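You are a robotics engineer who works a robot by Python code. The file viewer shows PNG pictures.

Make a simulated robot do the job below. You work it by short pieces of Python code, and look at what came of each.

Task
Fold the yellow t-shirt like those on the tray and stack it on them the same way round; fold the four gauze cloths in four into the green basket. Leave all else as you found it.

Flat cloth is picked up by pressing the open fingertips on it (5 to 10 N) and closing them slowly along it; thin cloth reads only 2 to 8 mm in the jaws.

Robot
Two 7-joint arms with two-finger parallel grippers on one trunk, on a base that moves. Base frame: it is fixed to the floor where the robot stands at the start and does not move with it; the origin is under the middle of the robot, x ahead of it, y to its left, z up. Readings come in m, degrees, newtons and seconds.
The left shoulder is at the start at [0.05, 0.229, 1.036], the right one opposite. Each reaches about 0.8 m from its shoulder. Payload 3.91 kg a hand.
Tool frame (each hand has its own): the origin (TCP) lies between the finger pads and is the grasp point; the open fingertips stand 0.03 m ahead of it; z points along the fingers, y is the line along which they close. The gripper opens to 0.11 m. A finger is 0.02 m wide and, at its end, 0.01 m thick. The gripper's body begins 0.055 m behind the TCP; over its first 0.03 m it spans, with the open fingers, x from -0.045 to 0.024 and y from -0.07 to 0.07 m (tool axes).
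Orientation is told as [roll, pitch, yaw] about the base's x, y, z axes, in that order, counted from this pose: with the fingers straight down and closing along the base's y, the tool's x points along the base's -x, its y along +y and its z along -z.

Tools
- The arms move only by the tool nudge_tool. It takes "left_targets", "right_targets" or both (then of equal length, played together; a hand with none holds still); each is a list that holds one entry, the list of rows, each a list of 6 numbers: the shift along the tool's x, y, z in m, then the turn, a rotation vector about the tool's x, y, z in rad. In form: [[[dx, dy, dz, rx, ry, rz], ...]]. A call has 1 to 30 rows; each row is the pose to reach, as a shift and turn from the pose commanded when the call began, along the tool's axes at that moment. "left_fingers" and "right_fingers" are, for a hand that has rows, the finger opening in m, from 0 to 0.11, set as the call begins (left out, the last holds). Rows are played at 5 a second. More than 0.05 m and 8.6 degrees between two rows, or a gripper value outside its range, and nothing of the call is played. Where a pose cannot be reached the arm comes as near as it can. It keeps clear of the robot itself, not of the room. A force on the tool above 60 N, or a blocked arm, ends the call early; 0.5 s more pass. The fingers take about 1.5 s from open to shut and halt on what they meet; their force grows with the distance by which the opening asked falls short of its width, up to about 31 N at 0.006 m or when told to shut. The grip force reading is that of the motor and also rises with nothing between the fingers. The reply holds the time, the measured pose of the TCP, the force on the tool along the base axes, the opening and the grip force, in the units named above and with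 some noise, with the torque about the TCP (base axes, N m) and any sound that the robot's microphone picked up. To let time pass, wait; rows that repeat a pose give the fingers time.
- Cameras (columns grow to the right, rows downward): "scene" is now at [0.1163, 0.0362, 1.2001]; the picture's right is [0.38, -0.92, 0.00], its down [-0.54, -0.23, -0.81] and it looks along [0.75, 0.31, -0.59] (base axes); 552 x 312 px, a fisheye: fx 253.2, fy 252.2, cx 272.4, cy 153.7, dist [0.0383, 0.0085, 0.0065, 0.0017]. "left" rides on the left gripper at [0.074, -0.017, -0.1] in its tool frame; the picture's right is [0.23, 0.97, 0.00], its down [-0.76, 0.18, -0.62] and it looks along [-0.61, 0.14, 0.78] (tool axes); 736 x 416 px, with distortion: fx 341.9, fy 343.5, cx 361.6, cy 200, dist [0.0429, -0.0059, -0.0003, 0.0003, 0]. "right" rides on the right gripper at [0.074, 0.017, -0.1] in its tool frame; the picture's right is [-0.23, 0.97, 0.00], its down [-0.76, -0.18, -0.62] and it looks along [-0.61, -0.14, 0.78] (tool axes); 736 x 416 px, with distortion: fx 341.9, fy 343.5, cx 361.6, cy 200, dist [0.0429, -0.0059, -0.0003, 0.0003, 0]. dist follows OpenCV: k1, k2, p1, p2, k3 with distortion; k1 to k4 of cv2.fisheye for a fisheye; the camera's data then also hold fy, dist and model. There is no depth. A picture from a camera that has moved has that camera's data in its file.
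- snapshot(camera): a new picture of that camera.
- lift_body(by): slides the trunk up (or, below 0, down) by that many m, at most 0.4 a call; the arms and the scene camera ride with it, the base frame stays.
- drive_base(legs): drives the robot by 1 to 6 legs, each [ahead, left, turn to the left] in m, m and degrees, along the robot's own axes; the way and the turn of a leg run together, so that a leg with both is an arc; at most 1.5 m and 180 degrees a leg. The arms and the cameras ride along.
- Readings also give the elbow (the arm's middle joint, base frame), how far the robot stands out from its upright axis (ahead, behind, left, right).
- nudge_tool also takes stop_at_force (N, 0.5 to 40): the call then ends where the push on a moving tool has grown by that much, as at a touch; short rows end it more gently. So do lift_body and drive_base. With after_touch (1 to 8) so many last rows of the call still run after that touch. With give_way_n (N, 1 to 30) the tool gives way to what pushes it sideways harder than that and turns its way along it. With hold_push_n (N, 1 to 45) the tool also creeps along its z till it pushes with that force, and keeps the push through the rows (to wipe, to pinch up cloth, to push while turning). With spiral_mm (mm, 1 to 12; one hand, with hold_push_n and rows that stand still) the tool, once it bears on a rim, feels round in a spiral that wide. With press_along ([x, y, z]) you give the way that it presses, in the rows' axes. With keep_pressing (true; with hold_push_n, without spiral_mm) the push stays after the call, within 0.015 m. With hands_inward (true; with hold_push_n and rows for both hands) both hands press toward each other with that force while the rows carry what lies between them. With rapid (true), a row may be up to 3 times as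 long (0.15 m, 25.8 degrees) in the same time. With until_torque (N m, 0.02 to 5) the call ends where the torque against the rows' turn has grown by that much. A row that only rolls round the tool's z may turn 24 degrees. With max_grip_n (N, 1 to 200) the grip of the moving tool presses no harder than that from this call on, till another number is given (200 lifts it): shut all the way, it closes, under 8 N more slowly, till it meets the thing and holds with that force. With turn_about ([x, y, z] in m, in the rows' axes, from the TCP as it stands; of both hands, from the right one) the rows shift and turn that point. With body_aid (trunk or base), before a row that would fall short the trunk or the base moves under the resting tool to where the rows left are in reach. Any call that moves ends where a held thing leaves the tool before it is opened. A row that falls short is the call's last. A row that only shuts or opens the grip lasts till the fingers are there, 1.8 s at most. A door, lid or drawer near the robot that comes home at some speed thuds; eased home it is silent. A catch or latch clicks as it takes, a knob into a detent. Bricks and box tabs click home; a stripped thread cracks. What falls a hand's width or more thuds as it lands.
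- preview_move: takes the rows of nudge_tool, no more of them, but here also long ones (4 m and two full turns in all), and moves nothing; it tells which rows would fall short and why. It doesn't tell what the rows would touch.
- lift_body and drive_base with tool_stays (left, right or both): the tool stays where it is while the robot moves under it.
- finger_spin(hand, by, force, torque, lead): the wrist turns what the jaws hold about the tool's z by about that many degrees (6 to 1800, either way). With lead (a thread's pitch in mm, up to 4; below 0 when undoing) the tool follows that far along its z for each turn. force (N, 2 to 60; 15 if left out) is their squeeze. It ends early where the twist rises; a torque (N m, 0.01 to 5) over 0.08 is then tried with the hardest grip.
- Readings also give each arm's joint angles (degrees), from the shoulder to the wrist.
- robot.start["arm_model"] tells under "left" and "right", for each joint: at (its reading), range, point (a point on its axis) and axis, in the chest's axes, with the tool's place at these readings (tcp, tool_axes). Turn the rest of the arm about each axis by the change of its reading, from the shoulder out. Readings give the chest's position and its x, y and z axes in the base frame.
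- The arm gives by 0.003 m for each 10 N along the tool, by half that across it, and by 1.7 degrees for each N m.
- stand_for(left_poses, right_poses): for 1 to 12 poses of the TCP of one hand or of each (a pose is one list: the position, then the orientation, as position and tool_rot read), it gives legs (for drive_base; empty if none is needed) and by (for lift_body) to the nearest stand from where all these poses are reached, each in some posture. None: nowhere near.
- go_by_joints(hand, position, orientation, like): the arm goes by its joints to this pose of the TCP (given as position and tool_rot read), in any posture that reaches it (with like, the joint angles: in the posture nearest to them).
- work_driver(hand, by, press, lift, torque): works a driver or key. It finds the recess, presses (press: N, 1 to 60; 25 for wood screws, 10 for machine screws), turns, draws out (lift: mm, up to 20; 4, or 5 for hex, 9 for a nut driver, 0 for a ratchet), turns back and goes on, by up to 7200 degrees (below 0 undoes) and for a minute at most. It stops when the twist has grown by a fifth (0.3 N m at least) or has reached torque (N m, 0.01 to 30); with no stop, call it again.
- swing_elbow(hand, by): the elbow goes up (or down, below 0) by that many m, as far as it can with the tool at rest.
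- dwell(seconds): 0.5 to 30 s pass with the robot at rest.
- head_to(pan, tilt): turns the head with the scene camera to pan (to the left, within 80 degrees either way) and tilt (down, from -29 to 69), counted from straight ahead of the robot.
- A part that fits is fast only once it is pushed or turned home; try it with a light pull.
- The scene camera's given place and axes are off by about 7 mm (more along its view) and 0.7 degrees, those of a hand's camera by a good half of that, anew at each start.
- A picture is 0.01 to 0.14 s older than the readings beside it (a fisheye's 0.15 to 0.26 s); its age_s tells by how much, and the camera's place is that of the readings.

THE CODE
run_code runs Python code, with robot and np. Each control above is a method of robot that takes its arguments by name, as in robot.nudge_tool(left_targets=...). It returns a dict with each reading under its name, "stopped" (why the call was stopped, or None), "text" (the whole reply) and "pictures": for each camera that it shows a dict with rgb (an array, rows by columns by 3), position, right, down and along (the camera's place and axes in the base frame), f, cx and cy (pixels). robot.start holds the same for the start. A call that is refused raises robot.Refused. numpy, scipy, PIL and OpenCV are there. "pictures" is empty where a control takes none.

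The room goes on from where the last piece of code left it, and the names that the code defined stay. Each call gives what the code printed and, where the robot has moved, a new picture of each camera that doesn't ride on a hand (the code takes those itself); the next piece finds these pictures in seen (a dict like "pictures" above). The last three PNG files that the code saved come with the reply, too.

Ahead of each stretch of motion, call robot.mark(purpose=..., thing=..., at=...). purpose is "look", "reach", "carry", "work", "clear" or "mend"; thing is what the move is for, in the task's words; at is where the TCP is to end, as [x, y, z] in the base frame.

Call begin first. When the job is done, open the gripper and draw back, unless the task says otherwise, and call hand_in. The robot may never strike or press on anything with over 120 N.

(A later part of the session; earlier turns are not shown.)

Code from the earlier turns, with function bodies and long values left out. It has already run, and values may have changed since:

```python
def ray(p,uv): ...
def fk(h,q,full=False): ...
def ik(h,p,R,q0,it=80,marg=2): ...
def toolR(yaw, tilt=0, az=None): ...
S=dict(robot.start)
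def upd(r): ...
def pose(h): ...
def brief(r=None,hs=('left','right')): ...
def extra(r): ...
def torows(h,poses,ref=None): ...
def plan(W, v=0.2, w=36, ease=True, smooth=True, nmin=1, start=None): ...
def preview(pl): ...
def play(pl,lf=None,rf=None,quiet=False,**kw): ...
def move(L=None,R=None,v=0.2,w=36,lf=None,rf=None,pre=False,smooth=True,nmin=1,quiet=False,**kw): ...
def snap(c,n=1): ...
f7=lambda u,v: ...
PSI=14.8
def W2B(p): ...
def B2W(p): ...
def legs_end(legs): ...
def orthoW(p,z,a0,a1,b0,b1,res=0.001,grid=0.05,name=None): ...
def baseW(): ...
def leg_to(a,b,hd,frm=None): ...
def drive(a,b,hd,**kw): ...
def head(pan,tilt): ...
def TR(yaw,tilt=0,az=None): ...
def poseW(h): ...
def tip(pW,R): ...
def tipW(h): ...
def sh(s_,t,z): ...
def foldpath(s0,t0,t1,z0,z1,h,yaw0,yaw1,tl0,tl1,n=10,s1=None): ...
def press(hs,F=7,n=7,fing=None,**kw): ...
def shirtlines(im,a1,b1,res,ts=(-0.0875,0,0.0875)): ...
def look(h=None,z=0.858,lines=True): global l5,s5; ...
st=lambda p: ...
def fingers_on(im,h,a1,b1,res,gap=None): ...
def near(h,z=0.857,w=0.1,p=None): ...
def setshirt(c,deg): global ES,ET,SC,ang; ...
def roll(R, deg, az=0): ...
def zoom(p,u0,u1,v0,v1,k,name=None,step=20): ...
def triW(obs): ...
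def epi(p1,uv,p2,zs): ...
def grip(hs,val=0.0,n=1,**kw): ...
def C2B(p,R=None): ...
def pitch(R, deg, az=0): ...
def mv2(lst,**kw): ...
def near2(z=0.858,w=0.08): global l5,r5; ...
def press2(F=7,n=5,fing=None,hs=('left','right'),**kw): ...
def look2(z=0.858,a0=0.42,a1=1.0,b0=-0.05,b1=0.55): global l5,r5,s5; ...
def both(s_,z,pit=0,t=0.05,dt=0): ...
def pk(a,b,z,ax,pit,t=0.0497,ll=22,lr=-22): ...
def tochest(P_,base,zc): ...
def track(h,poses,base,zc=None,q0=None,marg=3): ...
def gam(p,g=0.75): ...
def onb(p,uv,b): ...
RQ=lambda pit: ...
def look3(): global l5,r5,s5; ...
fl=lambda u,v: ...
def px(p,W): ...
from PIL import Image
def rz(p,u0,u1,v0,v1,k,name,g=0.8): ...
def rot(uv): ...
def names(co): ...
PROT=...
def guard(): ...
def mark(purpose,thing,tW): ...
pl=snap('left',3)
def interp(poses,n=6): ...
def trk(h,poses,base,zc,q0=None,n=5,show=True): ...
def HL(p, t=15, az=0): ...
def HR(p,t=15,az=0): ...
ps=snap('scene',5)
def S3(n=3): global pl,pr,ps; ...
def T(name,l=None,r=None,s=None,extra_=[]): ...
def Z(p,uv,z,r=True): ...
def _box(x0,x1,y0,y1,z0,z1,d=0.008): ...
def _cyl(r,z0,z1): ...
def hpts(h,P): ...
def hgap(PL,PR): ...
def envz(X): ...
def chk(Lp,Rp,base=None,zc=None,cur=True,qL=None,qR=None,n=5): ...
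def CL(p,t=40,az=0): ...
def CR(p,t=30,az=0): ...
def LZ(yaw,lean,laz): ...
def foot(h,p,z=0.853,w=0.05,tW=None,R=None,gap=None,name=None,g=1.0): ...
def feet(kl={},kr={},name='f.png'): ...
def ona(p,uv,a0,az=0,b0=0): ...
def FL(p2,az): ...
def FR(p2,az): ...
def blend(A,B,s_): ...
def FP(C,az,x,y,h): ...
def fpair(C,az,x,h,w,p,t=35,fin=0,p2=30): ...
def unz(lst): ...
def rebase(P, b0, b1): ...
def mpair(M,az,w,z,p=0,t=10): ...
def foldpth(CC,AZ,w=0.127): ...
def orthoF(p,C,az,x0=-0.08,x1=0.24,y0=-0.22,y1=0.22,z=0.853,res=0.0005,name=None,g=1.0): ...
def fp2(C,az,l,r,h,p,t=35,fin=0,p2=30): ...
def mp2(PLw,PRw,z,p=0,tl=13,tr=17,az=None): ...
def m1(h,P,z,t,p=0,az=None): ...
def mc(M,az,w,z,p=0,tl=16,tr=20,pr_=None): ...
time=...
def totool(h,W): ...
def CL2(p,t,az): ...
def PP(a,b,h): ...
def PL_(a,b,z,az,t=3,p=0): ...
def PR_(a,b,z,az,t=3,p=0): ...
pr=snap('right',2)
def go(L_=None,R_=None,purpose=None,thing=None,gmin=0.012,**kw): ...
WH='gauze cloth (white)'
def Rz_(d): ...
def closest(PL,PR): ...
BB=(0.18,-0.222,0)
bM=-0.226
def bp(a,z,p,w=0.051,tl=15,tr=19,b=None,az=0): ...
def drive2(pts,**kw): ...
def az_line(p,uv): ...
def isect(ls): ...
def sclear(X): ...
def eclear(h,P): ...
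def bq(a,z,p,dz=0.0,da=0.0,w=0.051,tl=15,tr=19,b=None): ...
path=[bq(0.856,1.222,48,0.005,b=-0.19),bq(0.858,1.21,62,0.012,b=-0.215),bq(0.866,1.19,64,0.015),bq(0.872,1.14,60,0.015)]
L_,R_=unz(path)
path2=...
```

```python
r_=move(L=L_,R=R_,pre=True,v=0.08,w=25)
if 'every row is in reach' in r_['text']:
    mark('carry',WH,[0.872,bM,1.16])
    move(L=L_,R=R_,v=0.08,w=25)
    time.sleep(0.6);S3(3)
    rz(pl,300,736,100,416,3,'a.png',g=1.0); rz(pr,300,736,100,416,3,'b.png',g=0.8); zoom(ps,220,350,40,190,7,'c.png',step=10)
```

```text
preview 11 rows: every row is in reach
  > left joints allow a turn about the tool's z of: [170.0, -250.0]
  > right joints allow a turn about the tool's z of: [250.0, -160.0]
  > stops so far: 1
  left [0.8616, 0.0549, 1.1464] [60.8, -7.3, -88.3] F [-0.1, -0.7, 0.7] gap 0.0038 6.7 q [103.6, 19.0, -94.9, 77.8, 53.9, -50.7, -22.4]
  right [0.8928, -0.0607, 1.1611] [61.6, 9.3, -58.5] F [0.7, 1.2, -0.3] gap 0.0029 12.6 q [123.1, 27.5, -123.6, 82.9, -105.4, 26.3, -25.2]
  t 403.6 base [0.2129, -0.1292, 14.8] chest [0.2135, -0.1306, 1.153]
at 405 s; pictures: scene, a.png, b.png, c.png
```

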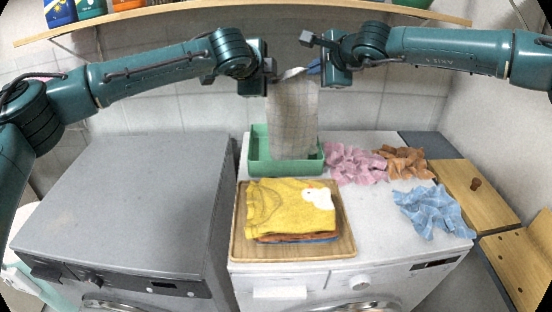

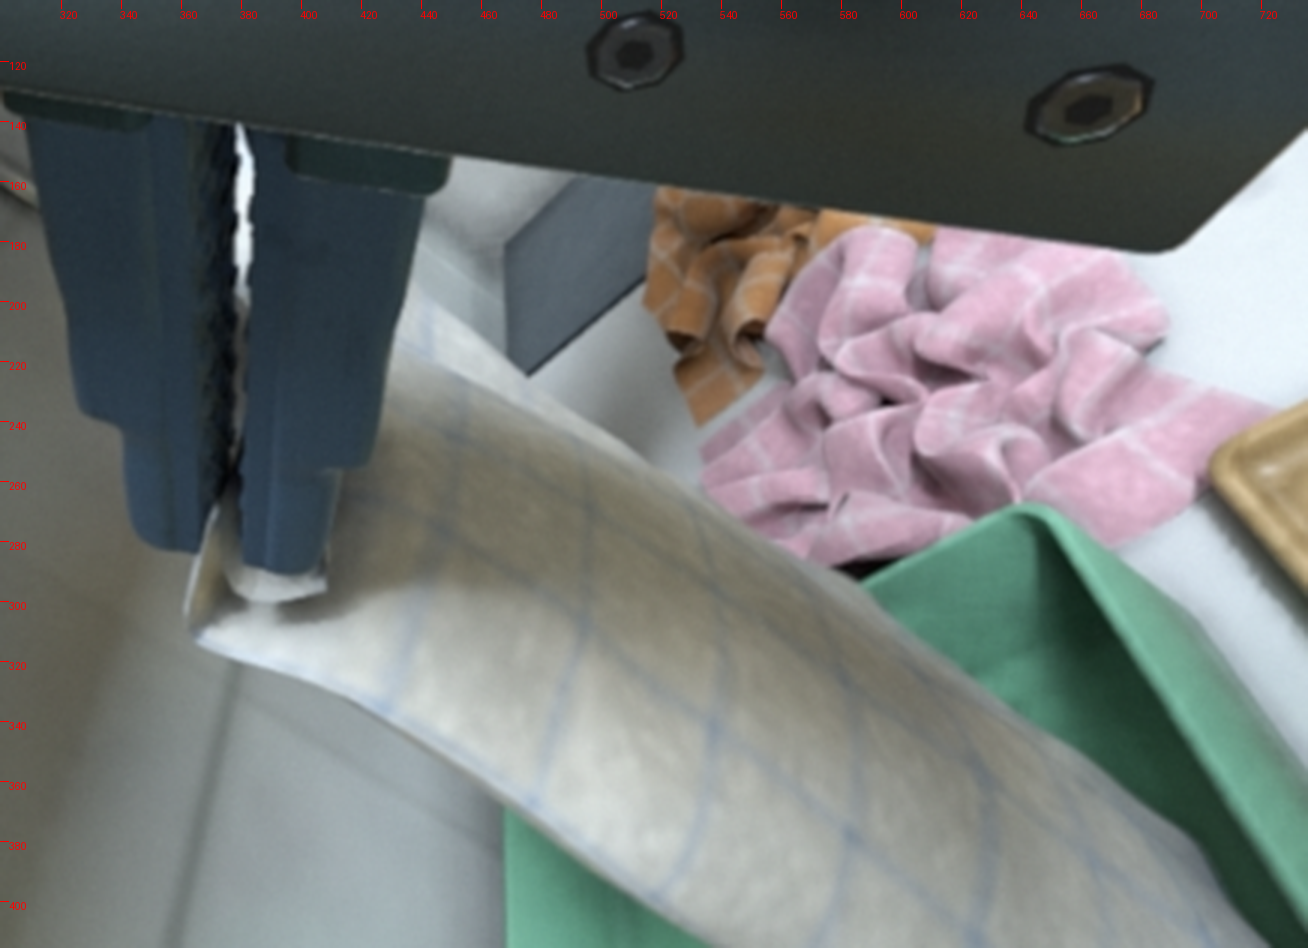

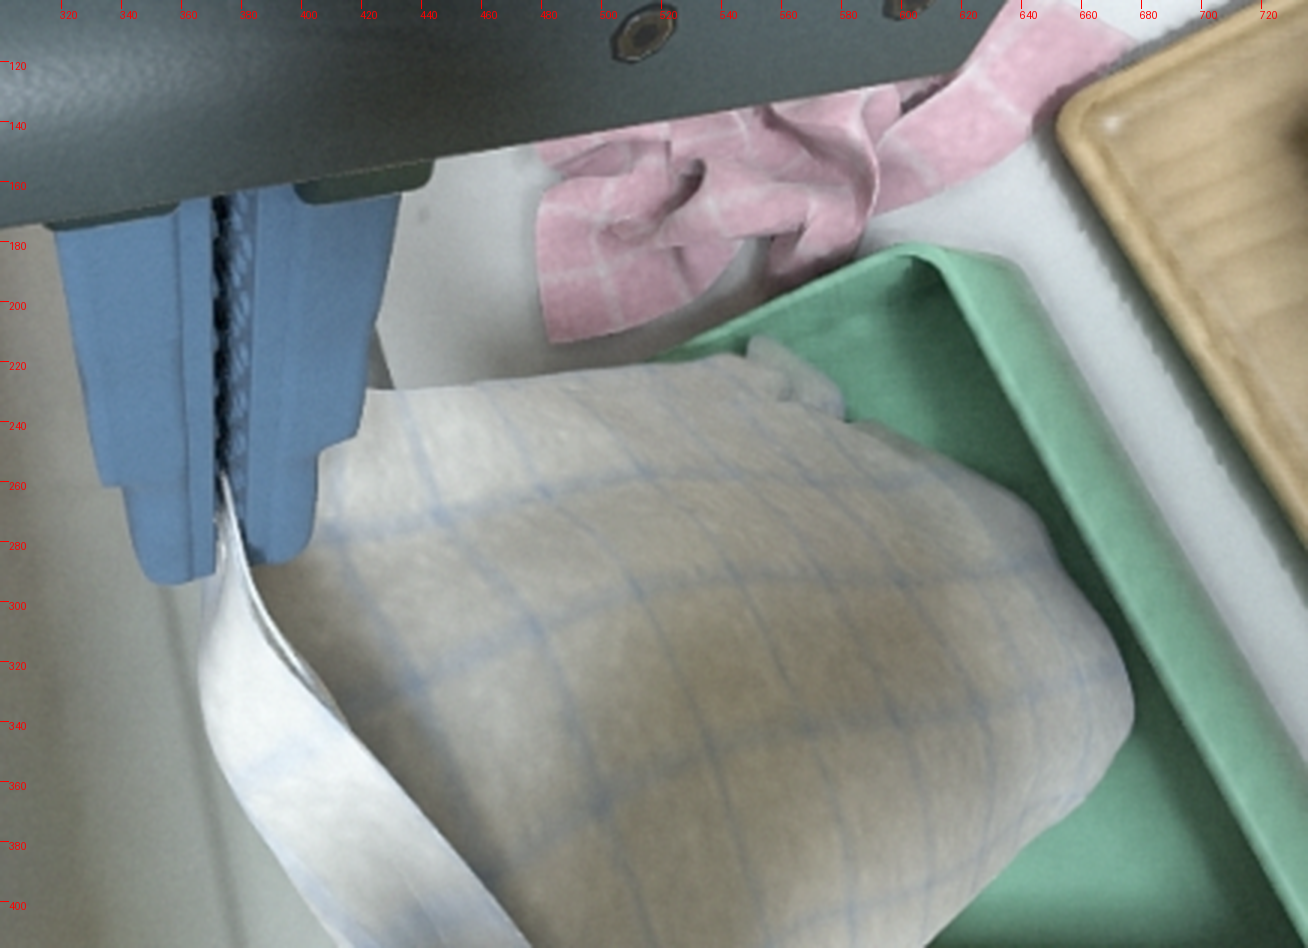

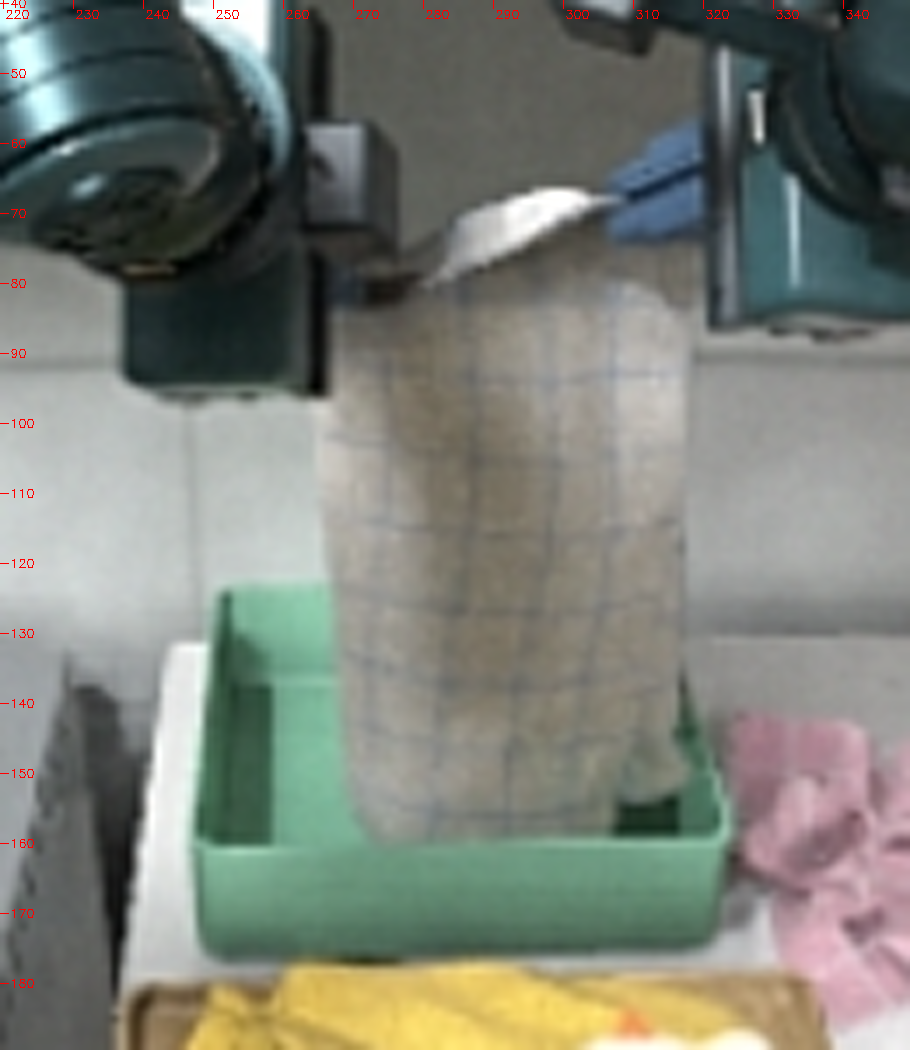

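```python
S3(6)
T('LR corner',r=(550,211),s=(318,151))
T('LR notch',r=(581,240),s=(308,155))
T('LR a',r=(565,222),s=(312,155))
T('basket near right',r=(603,181),s=(323,159),l=(641,267))
print(Z(pr,(678,335),0.87),Z(pr,(640,265),0.87))
print(ona(ps,(268,150),0.90),ona(ps,(266,100),0.885),ona(ps,(318,100),0.885))
print(tipW('left'),tipW('right'))
rz(pr,480,736,170,416,4,'b.png',g=0.7);zoom(ps,255,335,120,170,12,'c.png',step=5)
```

```text
LR corner [ 0.9068 -0.3225  0.8995] [0.002, 0.002]
LR notch [ 0.8935 -0.2897  0.8944] [0.0004, 0.0004]
LR a [ 0.9032 -0.3074  0.8876] [0.0043, 0.0043]
basket near right [ 0.8505 -0.3262  0.9114] [0.0017, 0.0024, 0.0017]
[ 0.8657 -0.1999  0.87  ] [ 0.8677 -0.2579  0.87  ]
[ 0.9    -0.1731  0.9081] [ 0.885  -0.1697  1.07  ] [ 0.885  -0.3007  1.071 ]
[ 0.8721 -0.1748  1.1319] [ 0.8723 -0.277   1.147 ]
at 405 s; pictures: b.png, c.png
```

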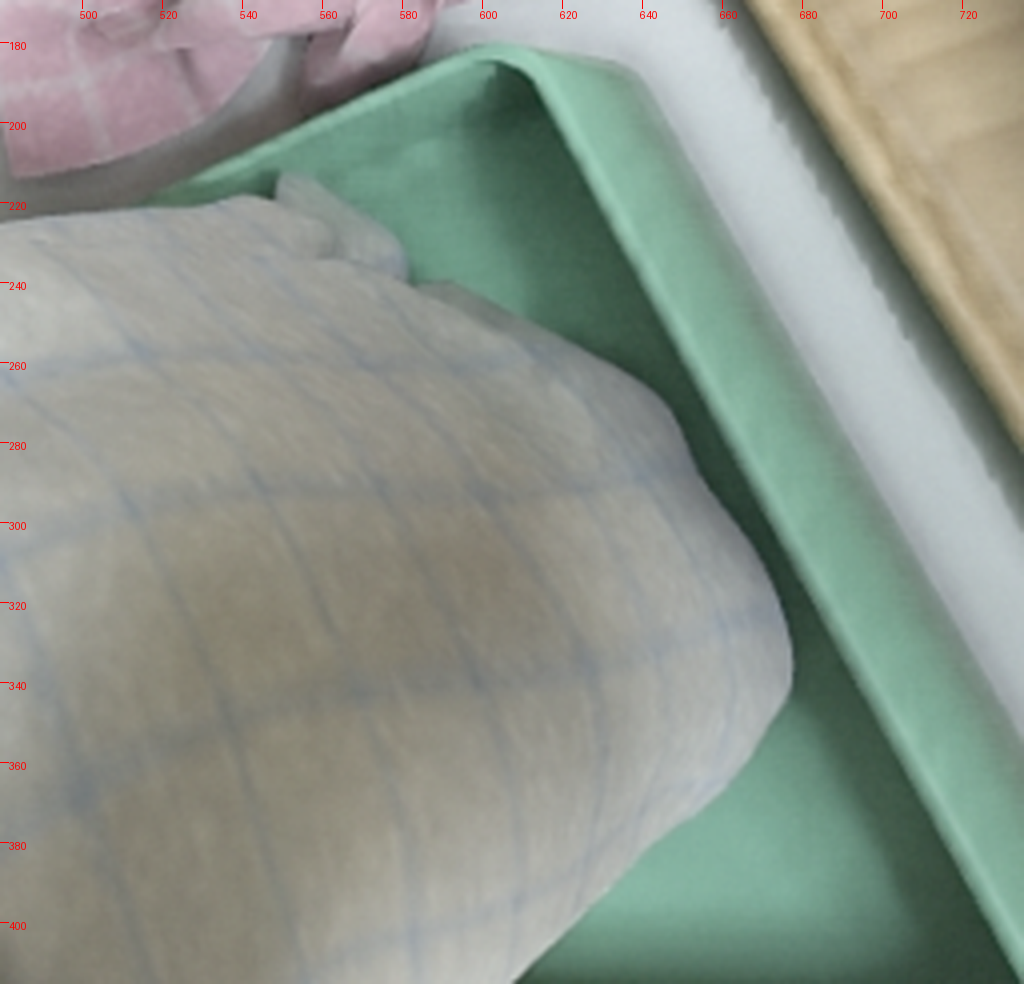

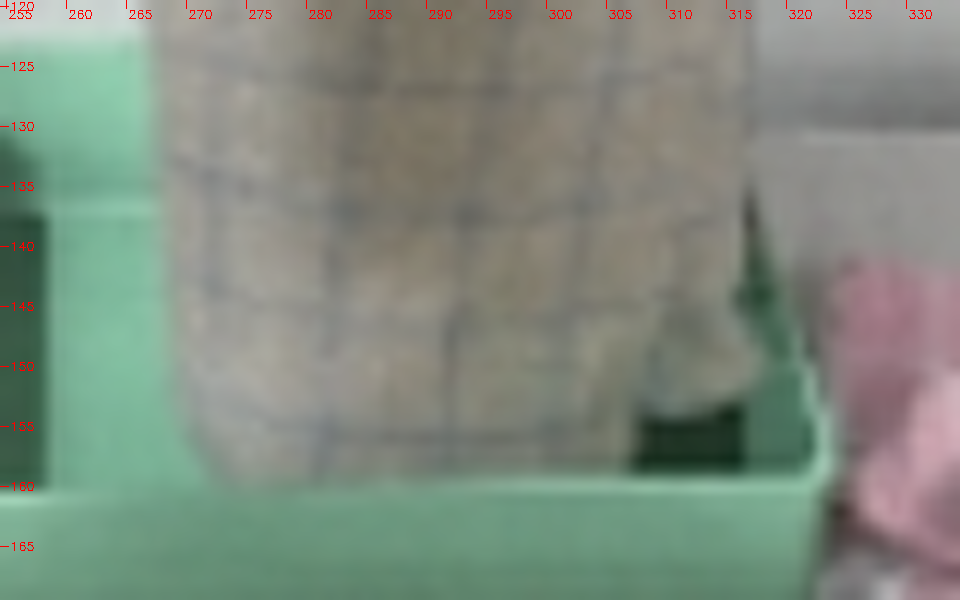

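```python
bM=-0.218
path=[bq(0.873,1.136,60,0.008),bq(0.885,1.112,59,0.008),bq(0.925,1.08,59,0.008),bq(0.968,1.035,63,0.008),bq(0.99,0.992,66,0.008)]
L_,R_=unz(path)
if go(L_,R_,'work',WH,v=0.08,w=25):
    time.sleep(0.4);S3(4)
    rz(pl,300,736,100,416,3,'a.png',g=0.8); rz(pr,300,736,100,416,3,'b.png',g=0.8); zoom(ps,220,350,70,190,7,'c.png',step=10)
```

```text
min gap 0.037 env 0.044 elbR b -0.54
preview 14 rows: every row is in reach
  > left joints allow a turn about the tool's z of: [170.0, -270.0]
  > right joints allow a turn about the tool's z of: [280.0, -210.0]
  > stops so far: 1
  left [0.9719, 0.0914, 1.0001] [66.6, -6.4, -88.9] F [-0.7, 0.4, 0.6] gap 0.0038 6.9 q [84.2, 0.6, -96.8, 32.0, 49.4, -20.8, -35.5]
  right [1.0028, -0.0239, 1.0078] [67.0, 7.7, -57.8] F [1.5, 0.0, 0.5] gap 0.0026 12.7 q [92.1, 10.7, -117.4, 40.6, -101.7, 8.8, -45.7]
  t 407.9 base [0.2129, -0.1292, 14.8] chest [0.2137, -0.1305, 1.1521]
at 408 s; pictures: scene, a.png, b.png, c.png
```

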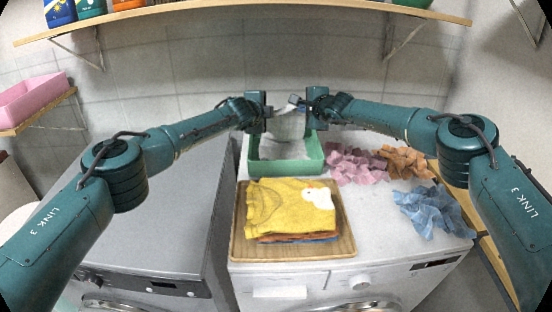

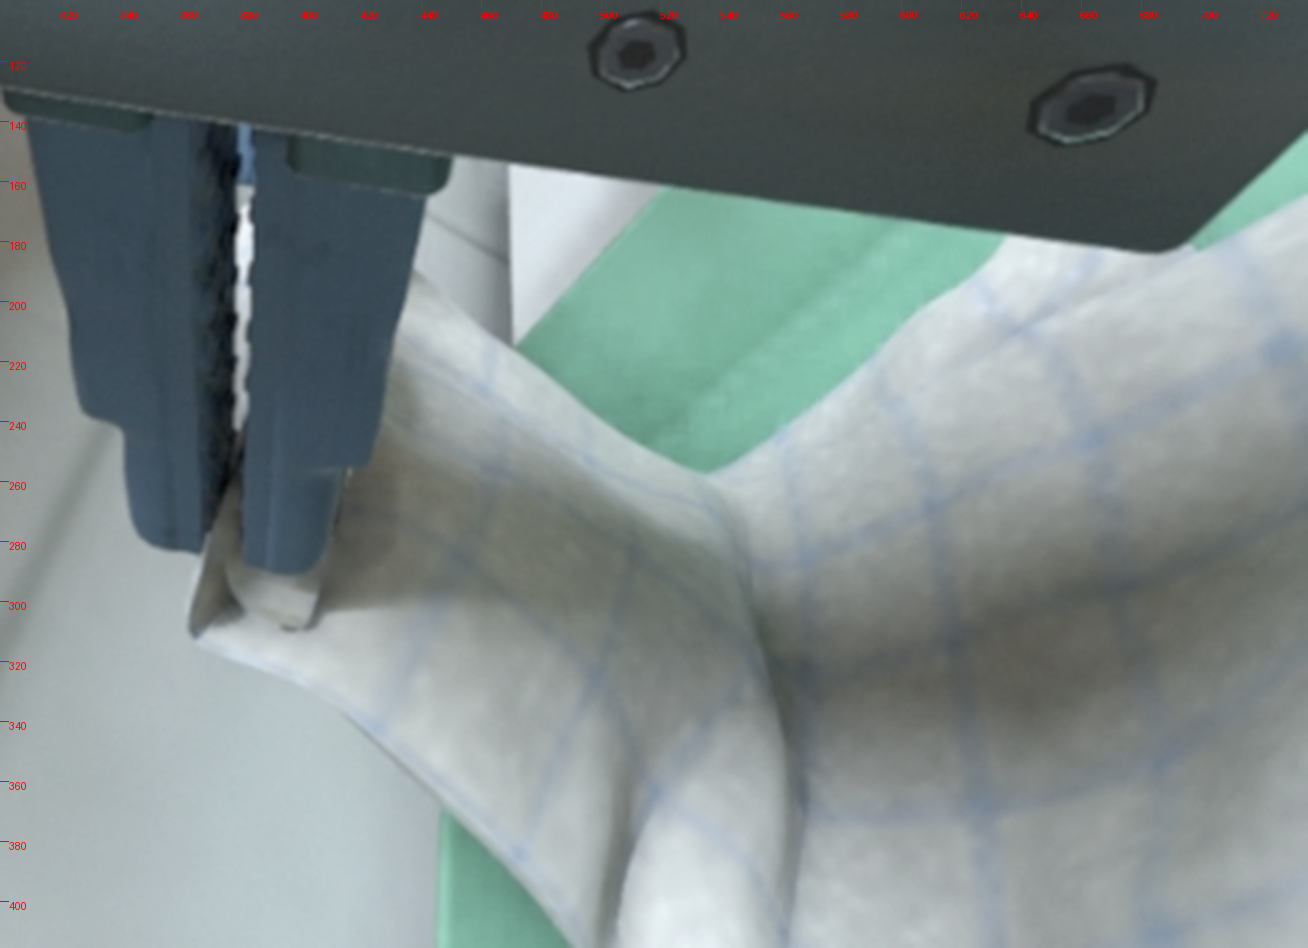

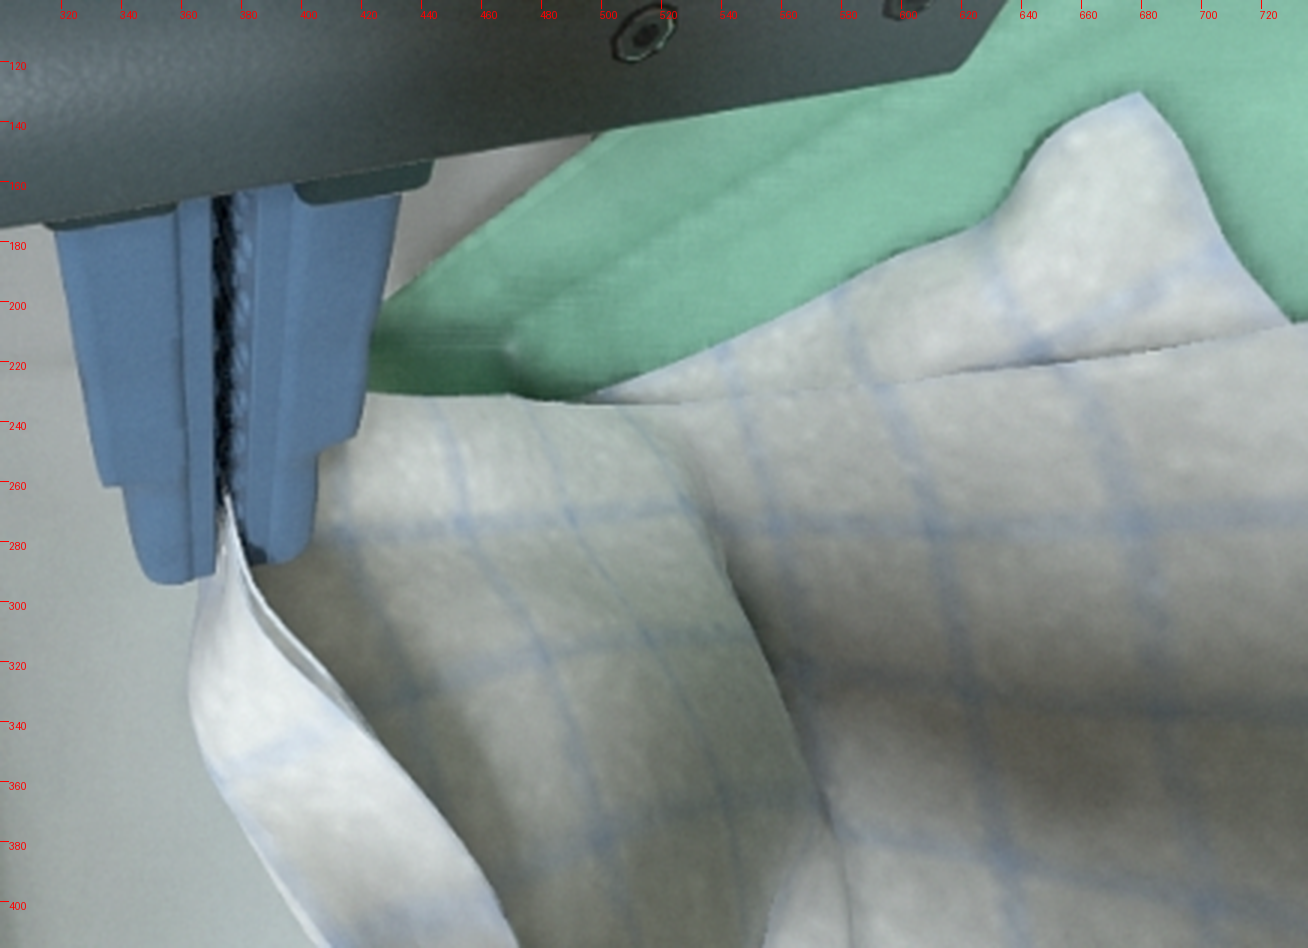

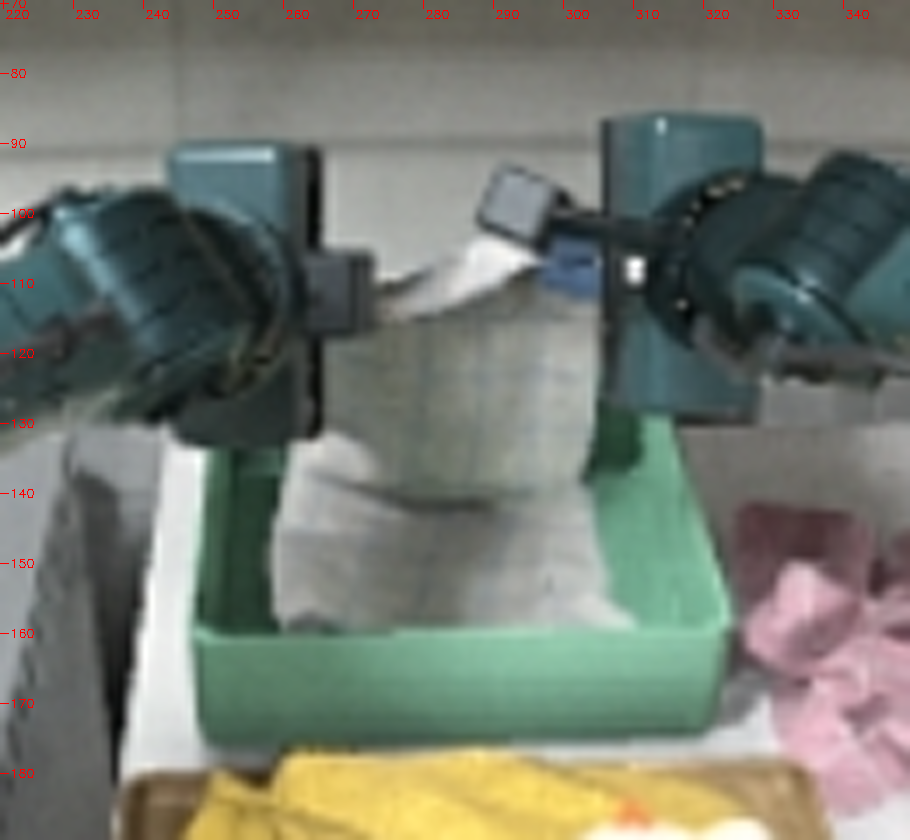

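```python
for nm,uv in (('outer corner',(680,130)),('outer edge',(730,207)),('inner edge end',(735,207)),('inner edge',(600,229)),('outer edge2',(577,196))):
    print(nm,np.round(Z(pr,uv,0.858),3))
for uv in ((258,150),(260,159),(310,159),(304,145),(303,138),(262,135),(285,142)): print(uv,np.round(Z(ps,uv,0.86,r=False),3))
a_=orthoW(pr,0.859,0.84,1.07,-0.34,-0.10,res=0.0004,grid=0.05); b_=orthoW(pl,0.859,0.84,1.07,-0.34,-0.10,res=0.0004,grid=0.05)
Image.fromarray(np.hstack([b_,a_])).save('a.png')
print(tipW('left'),tipW('right'))
```

```text
outer corner [ 0.912 -0.303  0.858]
outer edge [ 0.911 -0.262  0.858]
inner edge end [ 0.91  -0.261  0.858]
inner edge [ 0.963 -0.271  0.858]
outer edge2 [ 0.967 -0.294  0.858]
(258, 150) [ 0.97 -0.14  0.86]
(260, 159) [ 0.921 -0.148  0.86 ]
(310, 159) [ 0.919 -0.301  0.86 ]
(304, 145) [ 0.998 -0.291  0.86 ]
(303, 138) [ 1.043 -0.293  0.86 ]
(262, 135) [ 1.064 -0.15   0.86 ]
(285, 142) [ 1.017 -0.229  0.86 ]
[ 0.9894 -0.1677  0.9883] [ 0.9893 -0.2695  0.9962]
at 408 s; pictures: a.png
```

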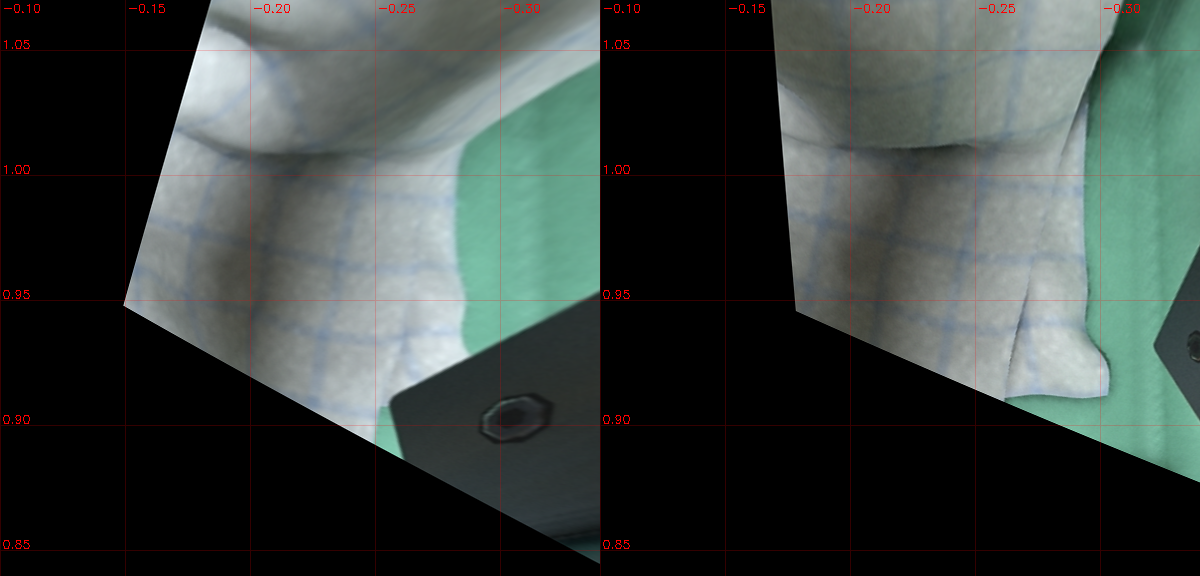

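```python
S3(8)
rz(pr,560,736,100,260,7,'b.png',g=1.6); rz(pl,560,736,150,300,7,'a.png',g=1.6); zoom(ps,250,325,125,170,14,'c.png',step=5)
```

```text
at 408 s; pictures: b.png, a.png, c.png
```

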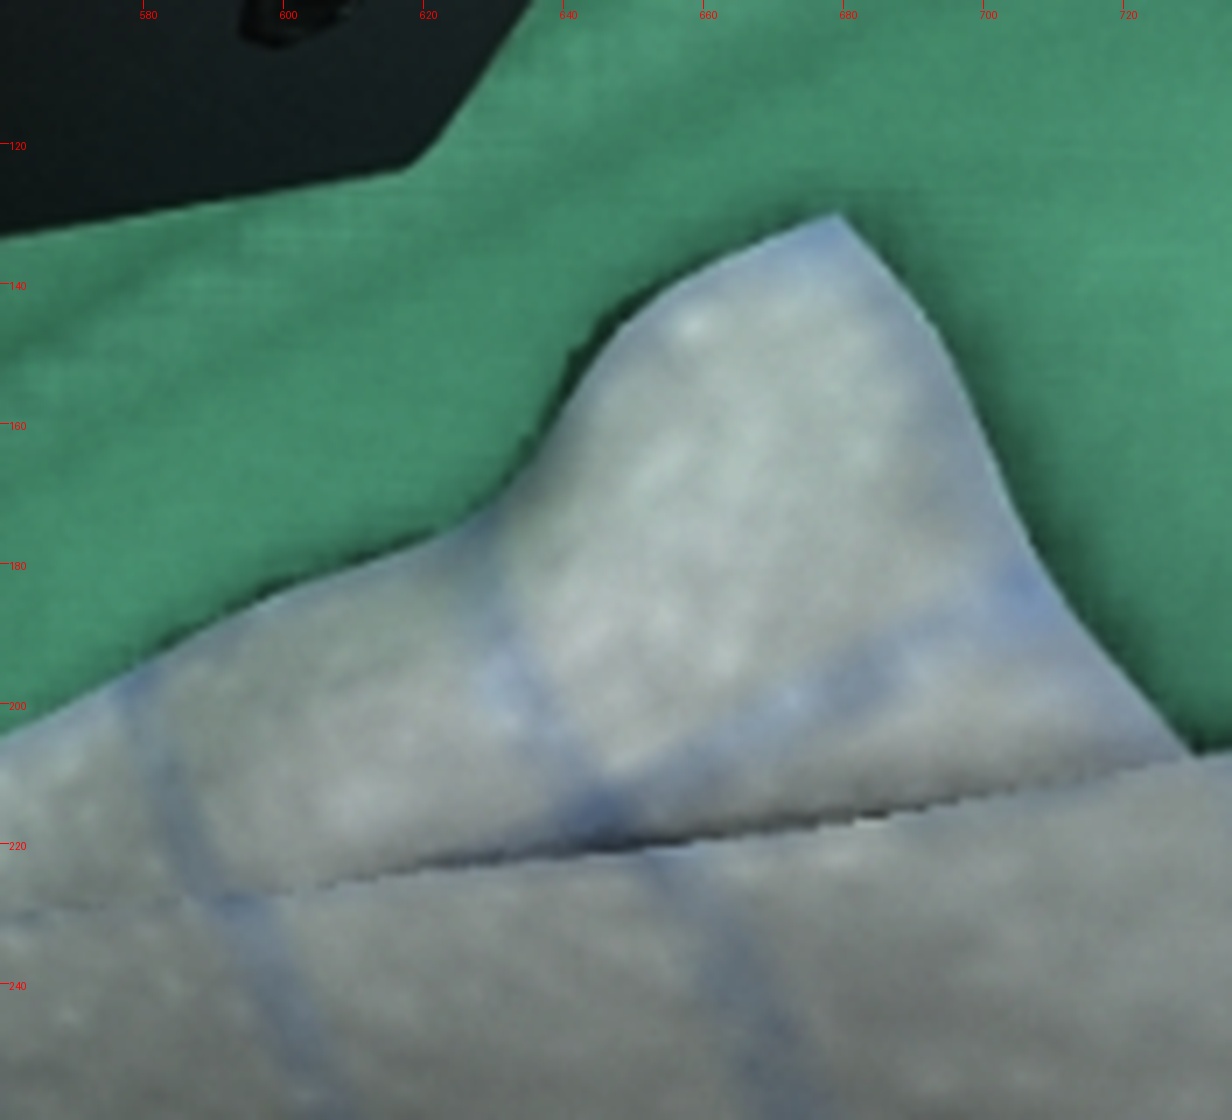

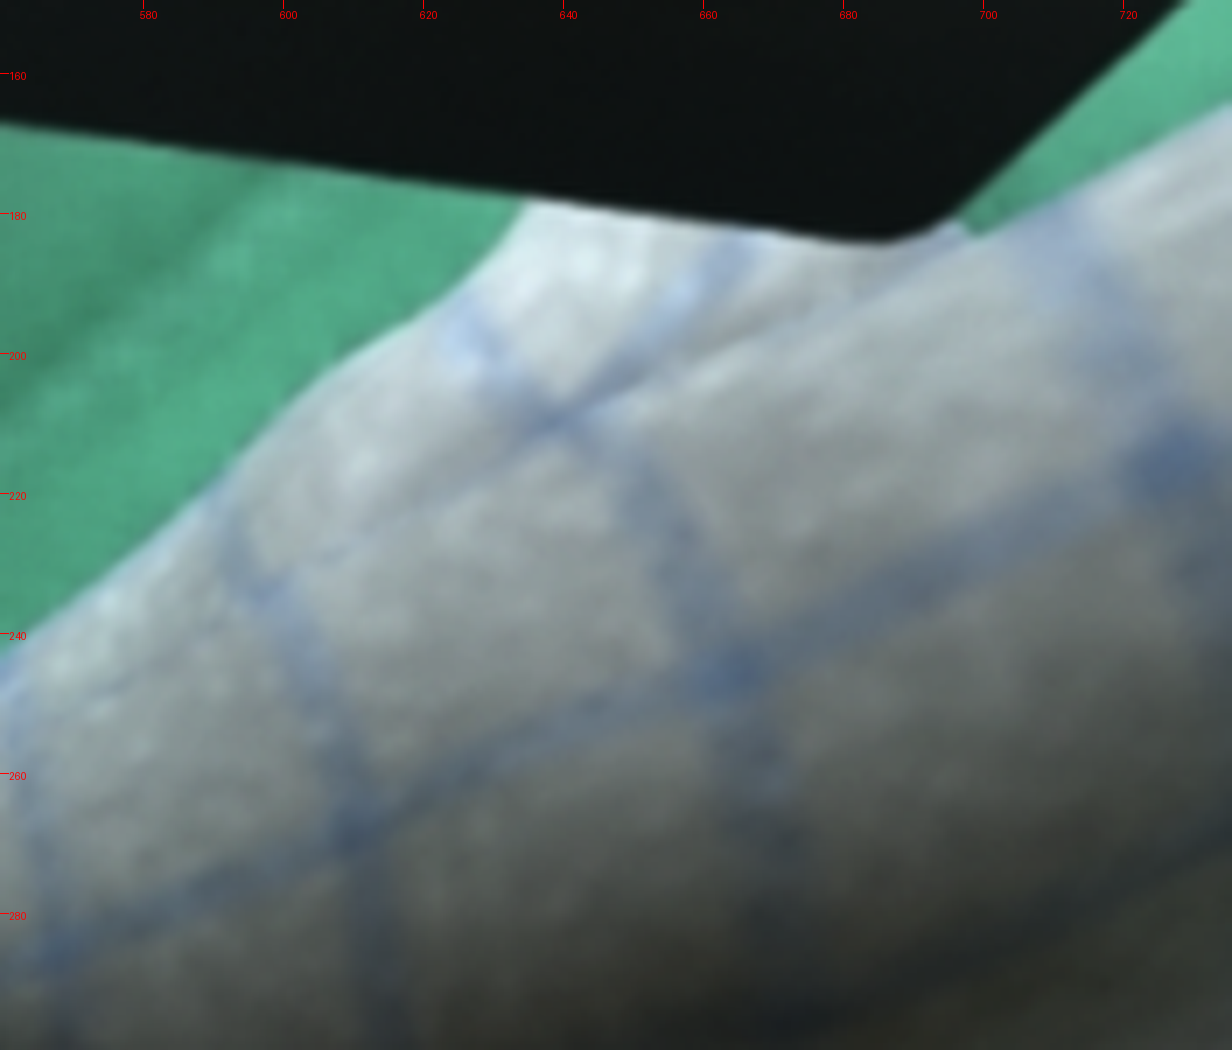

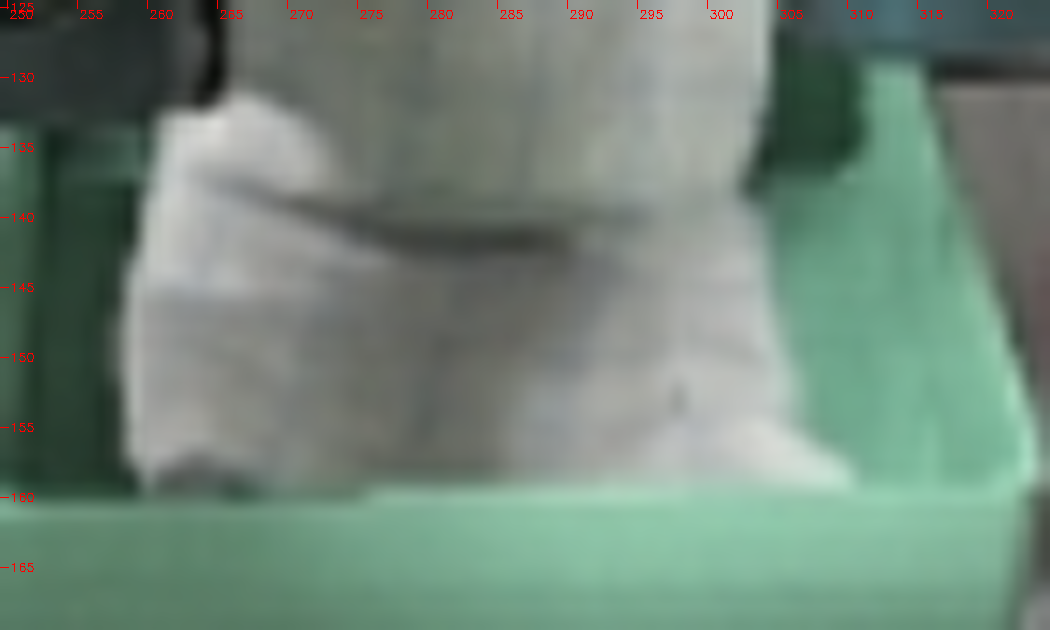

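```python
def pq(M,az,z,p,w=0.051,tl=15,tr=19,dz=0.0):
    c,s_=np.cos(np.radians(az)),np.sin(np.radians(az)); l=np.array([-s_,c]); M=np.array(M,float)
    return tip([*(M+w*l),z-dz/2],pitch(TR(az-90,tl),p,az)),tip([*(M-w*l),z+dz/2],pitch(TR(az-90,-tr),p,az))
out=[bq(0.965,1.04,63,0.008),bq(0.922,1.088,60,0.008),bq(0.885,1.135,60,0.008),bq(0.868,1.19,63,0.008),bq(0.825,1.232,56,0.008)]
Lo,Ro=unz(out); qL,qR=chk(Lo,Ro)
BG=(0.128,0.12,0)
for az in (-60,-75):
    u=np.array([np.cos(np.radians(az)),np.sin(np.radians(az))]); E=np.array([0.70,0.13]); S0_=E-0.30*u
    print('az',az,'start',S0_)
    lay=[pq(S0_+[0.04,-0.03],az*0.6,1.19,25,tl=8,tr=26),pq(S0_+0.01*u,az,1.12,5,tl=0,tr=34),pq(S0_+0.12*u,az,1.04,-5,tl=0,tr=34),pq(S0_+0.23*u,az,0.94,-15,tl=0,tr=34),pq(E,az,0.87,-20,tl=0,tr=34)]
    Ll,Rl=unz(lay)
    chk([rebase(Lo[-1],baseW(),BG)]+Ll,[rebase(Ro[-1],baseW(),BG)]+Rl,base=BG,cur=False,qL=qL,qR=qR)
```

```text
0 L 0.000 [84, -1, -97, 30, 51, -20, -37] R 0.000 [92, 11, -117, 41, -102, 9, -45] elbR b -0.45 z 1.16 elbL z 1.12 gap 0.037 env 0.044 0.049
1 L 0.000 [90, 7, -96, 47, 51, -31, -33] R 0.000 [100, 17, -117, 54, -106, 17, -39] elbR b -0.48 z 1.16 elbL z 1.13 gap 0.037 env 0.055 0.060
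2 L 0.000 [97, 14, -94, 63, 53, -42, -30] R 0.000 [109, 24, -116, 69, -107, 25, -33] elbR b -0.52 z 1.21 elbL z 1.16 gap 0.037 env 0.082 0.075
3 L 0.000 [102, 18, -93, 74, 54, -50, -26] R 0.000 [116, 28, -115, 79, -108, 31, -30] elbR b -0.54 z 1.25 elbL z 1.19 gap 0.037 env 0.060 0.053
4 L 0.000 [107, 19, -91, 78, 55, -53, -26] R 0.000 [122, 30, -114, 83, -107, 34, -30] elbR b -0.55 z 1.27 elbL z 1.22 gap 0.037 env 0.027 0.018
5 L 0.000 [113, 20, -87, 79, 68, -63, -31] R 0.000 [128, 31, -110, 84, -91, 44, -39] elbR b -0.55 z 1.30 elbL z 1.24 gap 0.037 env 0.030 0.020
az -60 start [0.55   0.3898]
0 L 0.000 [113, 20, -87, 79, 68, -63, -31] R 0.000 [128, 31, -110, 84, -91, 44, -39] elbR b -0.25 z 1.32 elbL z 1.27 gap 0.037 env 0.099 0.090
1 L 0.000 [114, 58, -79, 87, 112, -97, -91] R 0.000 [138, -16, -99, 70, -72, 75, 26] elbR b -0.22 z 1.34 elbL z 1.23 gap 0.033 env 0.115 0.132
2 L 0.000 [111, 54, -85, 90, 105, -107, -109] R 0.000 [138, -20, -102, 80, -73, 64, 68] elbR b -0.00 z 1.36 elbL z 1.23 gap 0.034 env 0.174 0.293
3 L 0.000 [104, 32, -92, 78, 99, -102, -104] R 0.000 [130, -1, -115, 101, -86, 44, 77] elbR b -0.08 z 1.35 elbL z 1.22 gap 0.037 env 0.140 0.228
4 L 0.000 [93, 1, -99, 39, 93, -101, -113] R 0.000 [118, 15, -129, 106, -103, 25, 77] elbR b -0.17 z 1.28 elbL z 1.17 gap 0.037 env 0.113 0.115
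5 L 0.046 [84, -20, -105, 5, 91, -96, -124] R 0.000 [109, 21, -138, 98, -96, 11, 60] elbR b -0.21 z 1.24 elbL z 1.12 gap 0.037 env 0.075 0.038
az -75 start [0.6224 0.4198]
0 L 0.000 [113, 20, -87, 79, 68, -63, -31] R 0.000 [128, 31, -110, 84, -91, 44, -39] elbR b -0.25 z 1.32 elbL z 1.27 gap 0.037 env 0.099 0.090
1 L 0.000 [112, 45, -80, 56, 110, -101, -117] R 0.041 [121, -20, -86, 55, -96, 87, 27] elbR b -0.20 z 1.30 elbL z 1.24 gap 0.030 env 0.099 0.121
2 L 0.000 [109, 42, -87, 66, 101, -107, -139] R 0.065 [115, -20, -86, 66, -101, 85, 76] elbR b 0.02 z 1.27 elbL z 1.23 gap 0.033 env 0.087 0.225
3 L 0.000 [103, 25, -92, 62, 96, -102, -128] R 0.041 [106, -6, -94, 85, -106, 74, 83] elbR b -0.06 z 1.24 elbL z 1.21 gap 0.037 env 0.084 0.228
4 L 0.000 [93, -4, -99, 30, 90, -99, -132] R 0.000 [95, 18, -102, 103, -120, 57, 87] elbR b -0.18 z 1.17 elbL z 1.16 gap 0.037 env 0.091 0.115
5 L 0.043 [84, -20, -105, 5, 87, -94, -137] R 0.000 [86, 30, -106, 104, -127, 44, 83] elbR b -0.25 z 1.13 elbL z 1.12 gap 0.037 env 0.075 0.038
at 408 s; pictures: none, as the robot has not moved
```

```python
def pq2(M,az,z,pl_,pr_,w=0.051,tl=15,tr=19,dz=0.0):
    return pq(M,az,z,pl_,w,tl,tr,dz)[0],pq(M,az,z,pr_,w,tl,tr,dz)[1]
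for BG,az,E in (((0.132,0.06,0),-70,[0.70,0.11]),((0.132,0.08,0),-80,[0.675,0.12])):
    u=np.array([np.cos(np.radians(az)),np.sin(np.radians(az))]); E=np.array(E); S0_=E-0.27*u
    print('az',az,'start',S0_)
    lay=[pq2(S0_+[0.09,-0.10],az*0.5,1.19,15,10,tl=8,tr=26),pq2(S0_,az,1.125,-10,-30,tl=0,tr=30),pq2(S0_+0.09*u,az,1.05,-5,-32,tl=0,tr=30),pq2(S0_+0.19*u,az,0.955,0,-35,tl=0,tr=30),pq2(E,az,0.87,5,-38,tl=0,tr=30)]
    Ll,Rl=unz(lay)
    chk([rebase(Lo[-1],baseW(),BG)]+Ll,[rebase(Ro[-1],baseW(),BG)]+Rl,base=BG,cur=False,qL=qL,qR=qR)
```

```text
az -70 start [0.6077 0.3637]
0 L 0.000 [113, 20, -87, 79, 68, -63, -31] R 0.000 [128, 31, -110, 84, -91, 44, -39] elbR b -0.31 z 1.32 elbL z 1.27 gap 0.037 env 0.095 0.086
1 L 0.000 [114, 30, -84, 46, 106, -104, -104] R 0.000 [126, -12, -101, 49, -63, 74, 4] elbR b -0.28 z 1.32 elbL z 1.26 gap 0.034 env 0.070 0.102
2 L 0.000 [117, 40, -100, 69, 100, -112, -132] R 0.000 [129, -15, -106, 73, -64, 41, 76] elbR b -0.09 z 1.32 elbL z 1.26 gap 0.029 env 0.080 0.163
3 L 0.000 [108, 33, -99, 69, 101, -100, -124] R 0.000 [125, -3, -118, 91, -73, 25, 81] elbR b -0.14 z 1.32 elbL z 1.23 gap 0.029 env 0.092 0.205
4 L 0.000 [97, 21, -99, 61, 99, -87, -120] R 0.000 [119, 7, -134, 99, -87, 7, 85] elbR b -0.19 z 1.29 elbL z 1.19 gap 0.029 env 0.105 0.106
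5 L 0.000 [87, 7, -99, 44, 98, -77, -124] R 0.000 [109, 13, -144, 95, -104, -6, 91] elbR b -0.23 z 1.24 elbL z 1.13 gap 0.033 env 0.098 0.016
az -80 start [0.6281 0.3859]
0 L 0.000 [113, 20, -87, 79, 68, -63, -31] R 0.000 [128, 31, -110, 84, -91, 44, -39] elbR b -0.29 z 1.32 elbL z 1.27 gap 0.037 env 0.095 0.086
1 L 0.000 [113, 20, -85, 25, 104, -107, -119] R 0.000 [124, -17, -102, 40, -65, 77, 5] elbR b -0.25 z 1.31 elbL z 1.26 gap 0.032 env 0.045 0.100
2 L 0.000 [114, 36, -96, 64, 95, -112, -144] R 0.000 [128, -20, -106, 67, -70, 46, 88] elbR b -0.05 z 1.31 elbL z 1.26 gap 0.029 env 0.047 0.146
3 L 0.000 [105, 31, -95, 68, 98, -102, -133] R 0.000 [129, -7, -119, 91, -83, 28, 103] elbR b -0.09 z 1.33 elbL z 1.22 gap 0.029 env 0.074 0.205
4 L 0.000 [95, 20, -95, 64, 96, -89, -127] R 0.000 [118, 7, -128, 105, -126, 20, 131] elbR b -0.17 z 1.29 elbL z 1.18 gap 0.029 env 0.106 0.106
5 L 0.000 [86, 9, -96, 51, 94, -79, -128] R 0.000 [100, 24, -128, 106, -148, 19, 130] elbR b -0.26 z 1.19 elbL z 1.13 gap 0.033 env 0.098 0.016
at 408 s; pictures: none, as the robot has not moved
```

```python
BG=(0.132,0.07,0)
if go(Lo,Ro,'mend',WH,v=0.14,w=30):
    print(tipW('left'),tipW('right'))
    mark('mend',WH,[0.785,0.03,1.245])
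    drive2([BG])
    time.sleep(0.5);S3(3)
    zoom(ps,200,380,0,200,5,'c.png',step=10)
```

```text
min gap 0.037 env 0.018 elbR b -0.55
preview 12 rows: every row is in reach
  > left joints allow a turn about the tool's z of: [140.0, -250.0]
  > right joints allow a turn about the tool's z of: [210.0, -130.0]
  > stops so far: 1
  left [0.8148, 0.0499, 1.2443] [57.2, -8.1, -87.9] F [-0.5, 0.4, 0.5] gap 0.0038 6.7 q [113.7, 20.9, -88.7, 80.4, 68.6, -62.2, -29.7]
  right [0.8454, -0.064, 1.252] [57.3, 10.3, -59.3] F [0.9, 0.2, 0.1] gap 0.0026 13.2 q [127.1, 30.8, -108.2, 84.0, -91.5, 45.6, -38.8]
  t 411.0 base [0.2129, -0.1292, 14.8] chest [0.2137, -0.1304, 1.1521]
[ 0.8246 -0.1677  1.2282] [ 0.8245 -0.2681  1.2361]
  > stops so far: 1
  left [0.713, 0.2808, 1.2431] [57.2, -8.2, -87.9] F [-0.6, 0.3, 0.4] gap 0.0038 7.3 q [113.6, 21.0, -88.8, 80.6, 68.4, -62.2, -29.6]
  right [0.7445, 0.1666, 1.2515] [57.3, 10.4, -59.3] F [1.0, 0.6, -0.4] gap 0.0026 12.5 q [127.0, 30.8, -108.2, 84.0, -91.6, 45.5, -38.8]
  t 413.9 base [0.1102, 0.0992, 14.5] chest [0.1123, 0.1003, 1.152]
  legs [[-0.041, 0.249, 0.0]] took 2.9 baseW [ 0.132  0.068 -0.3  ]
at 415 s; pictures: scene, c.png
```

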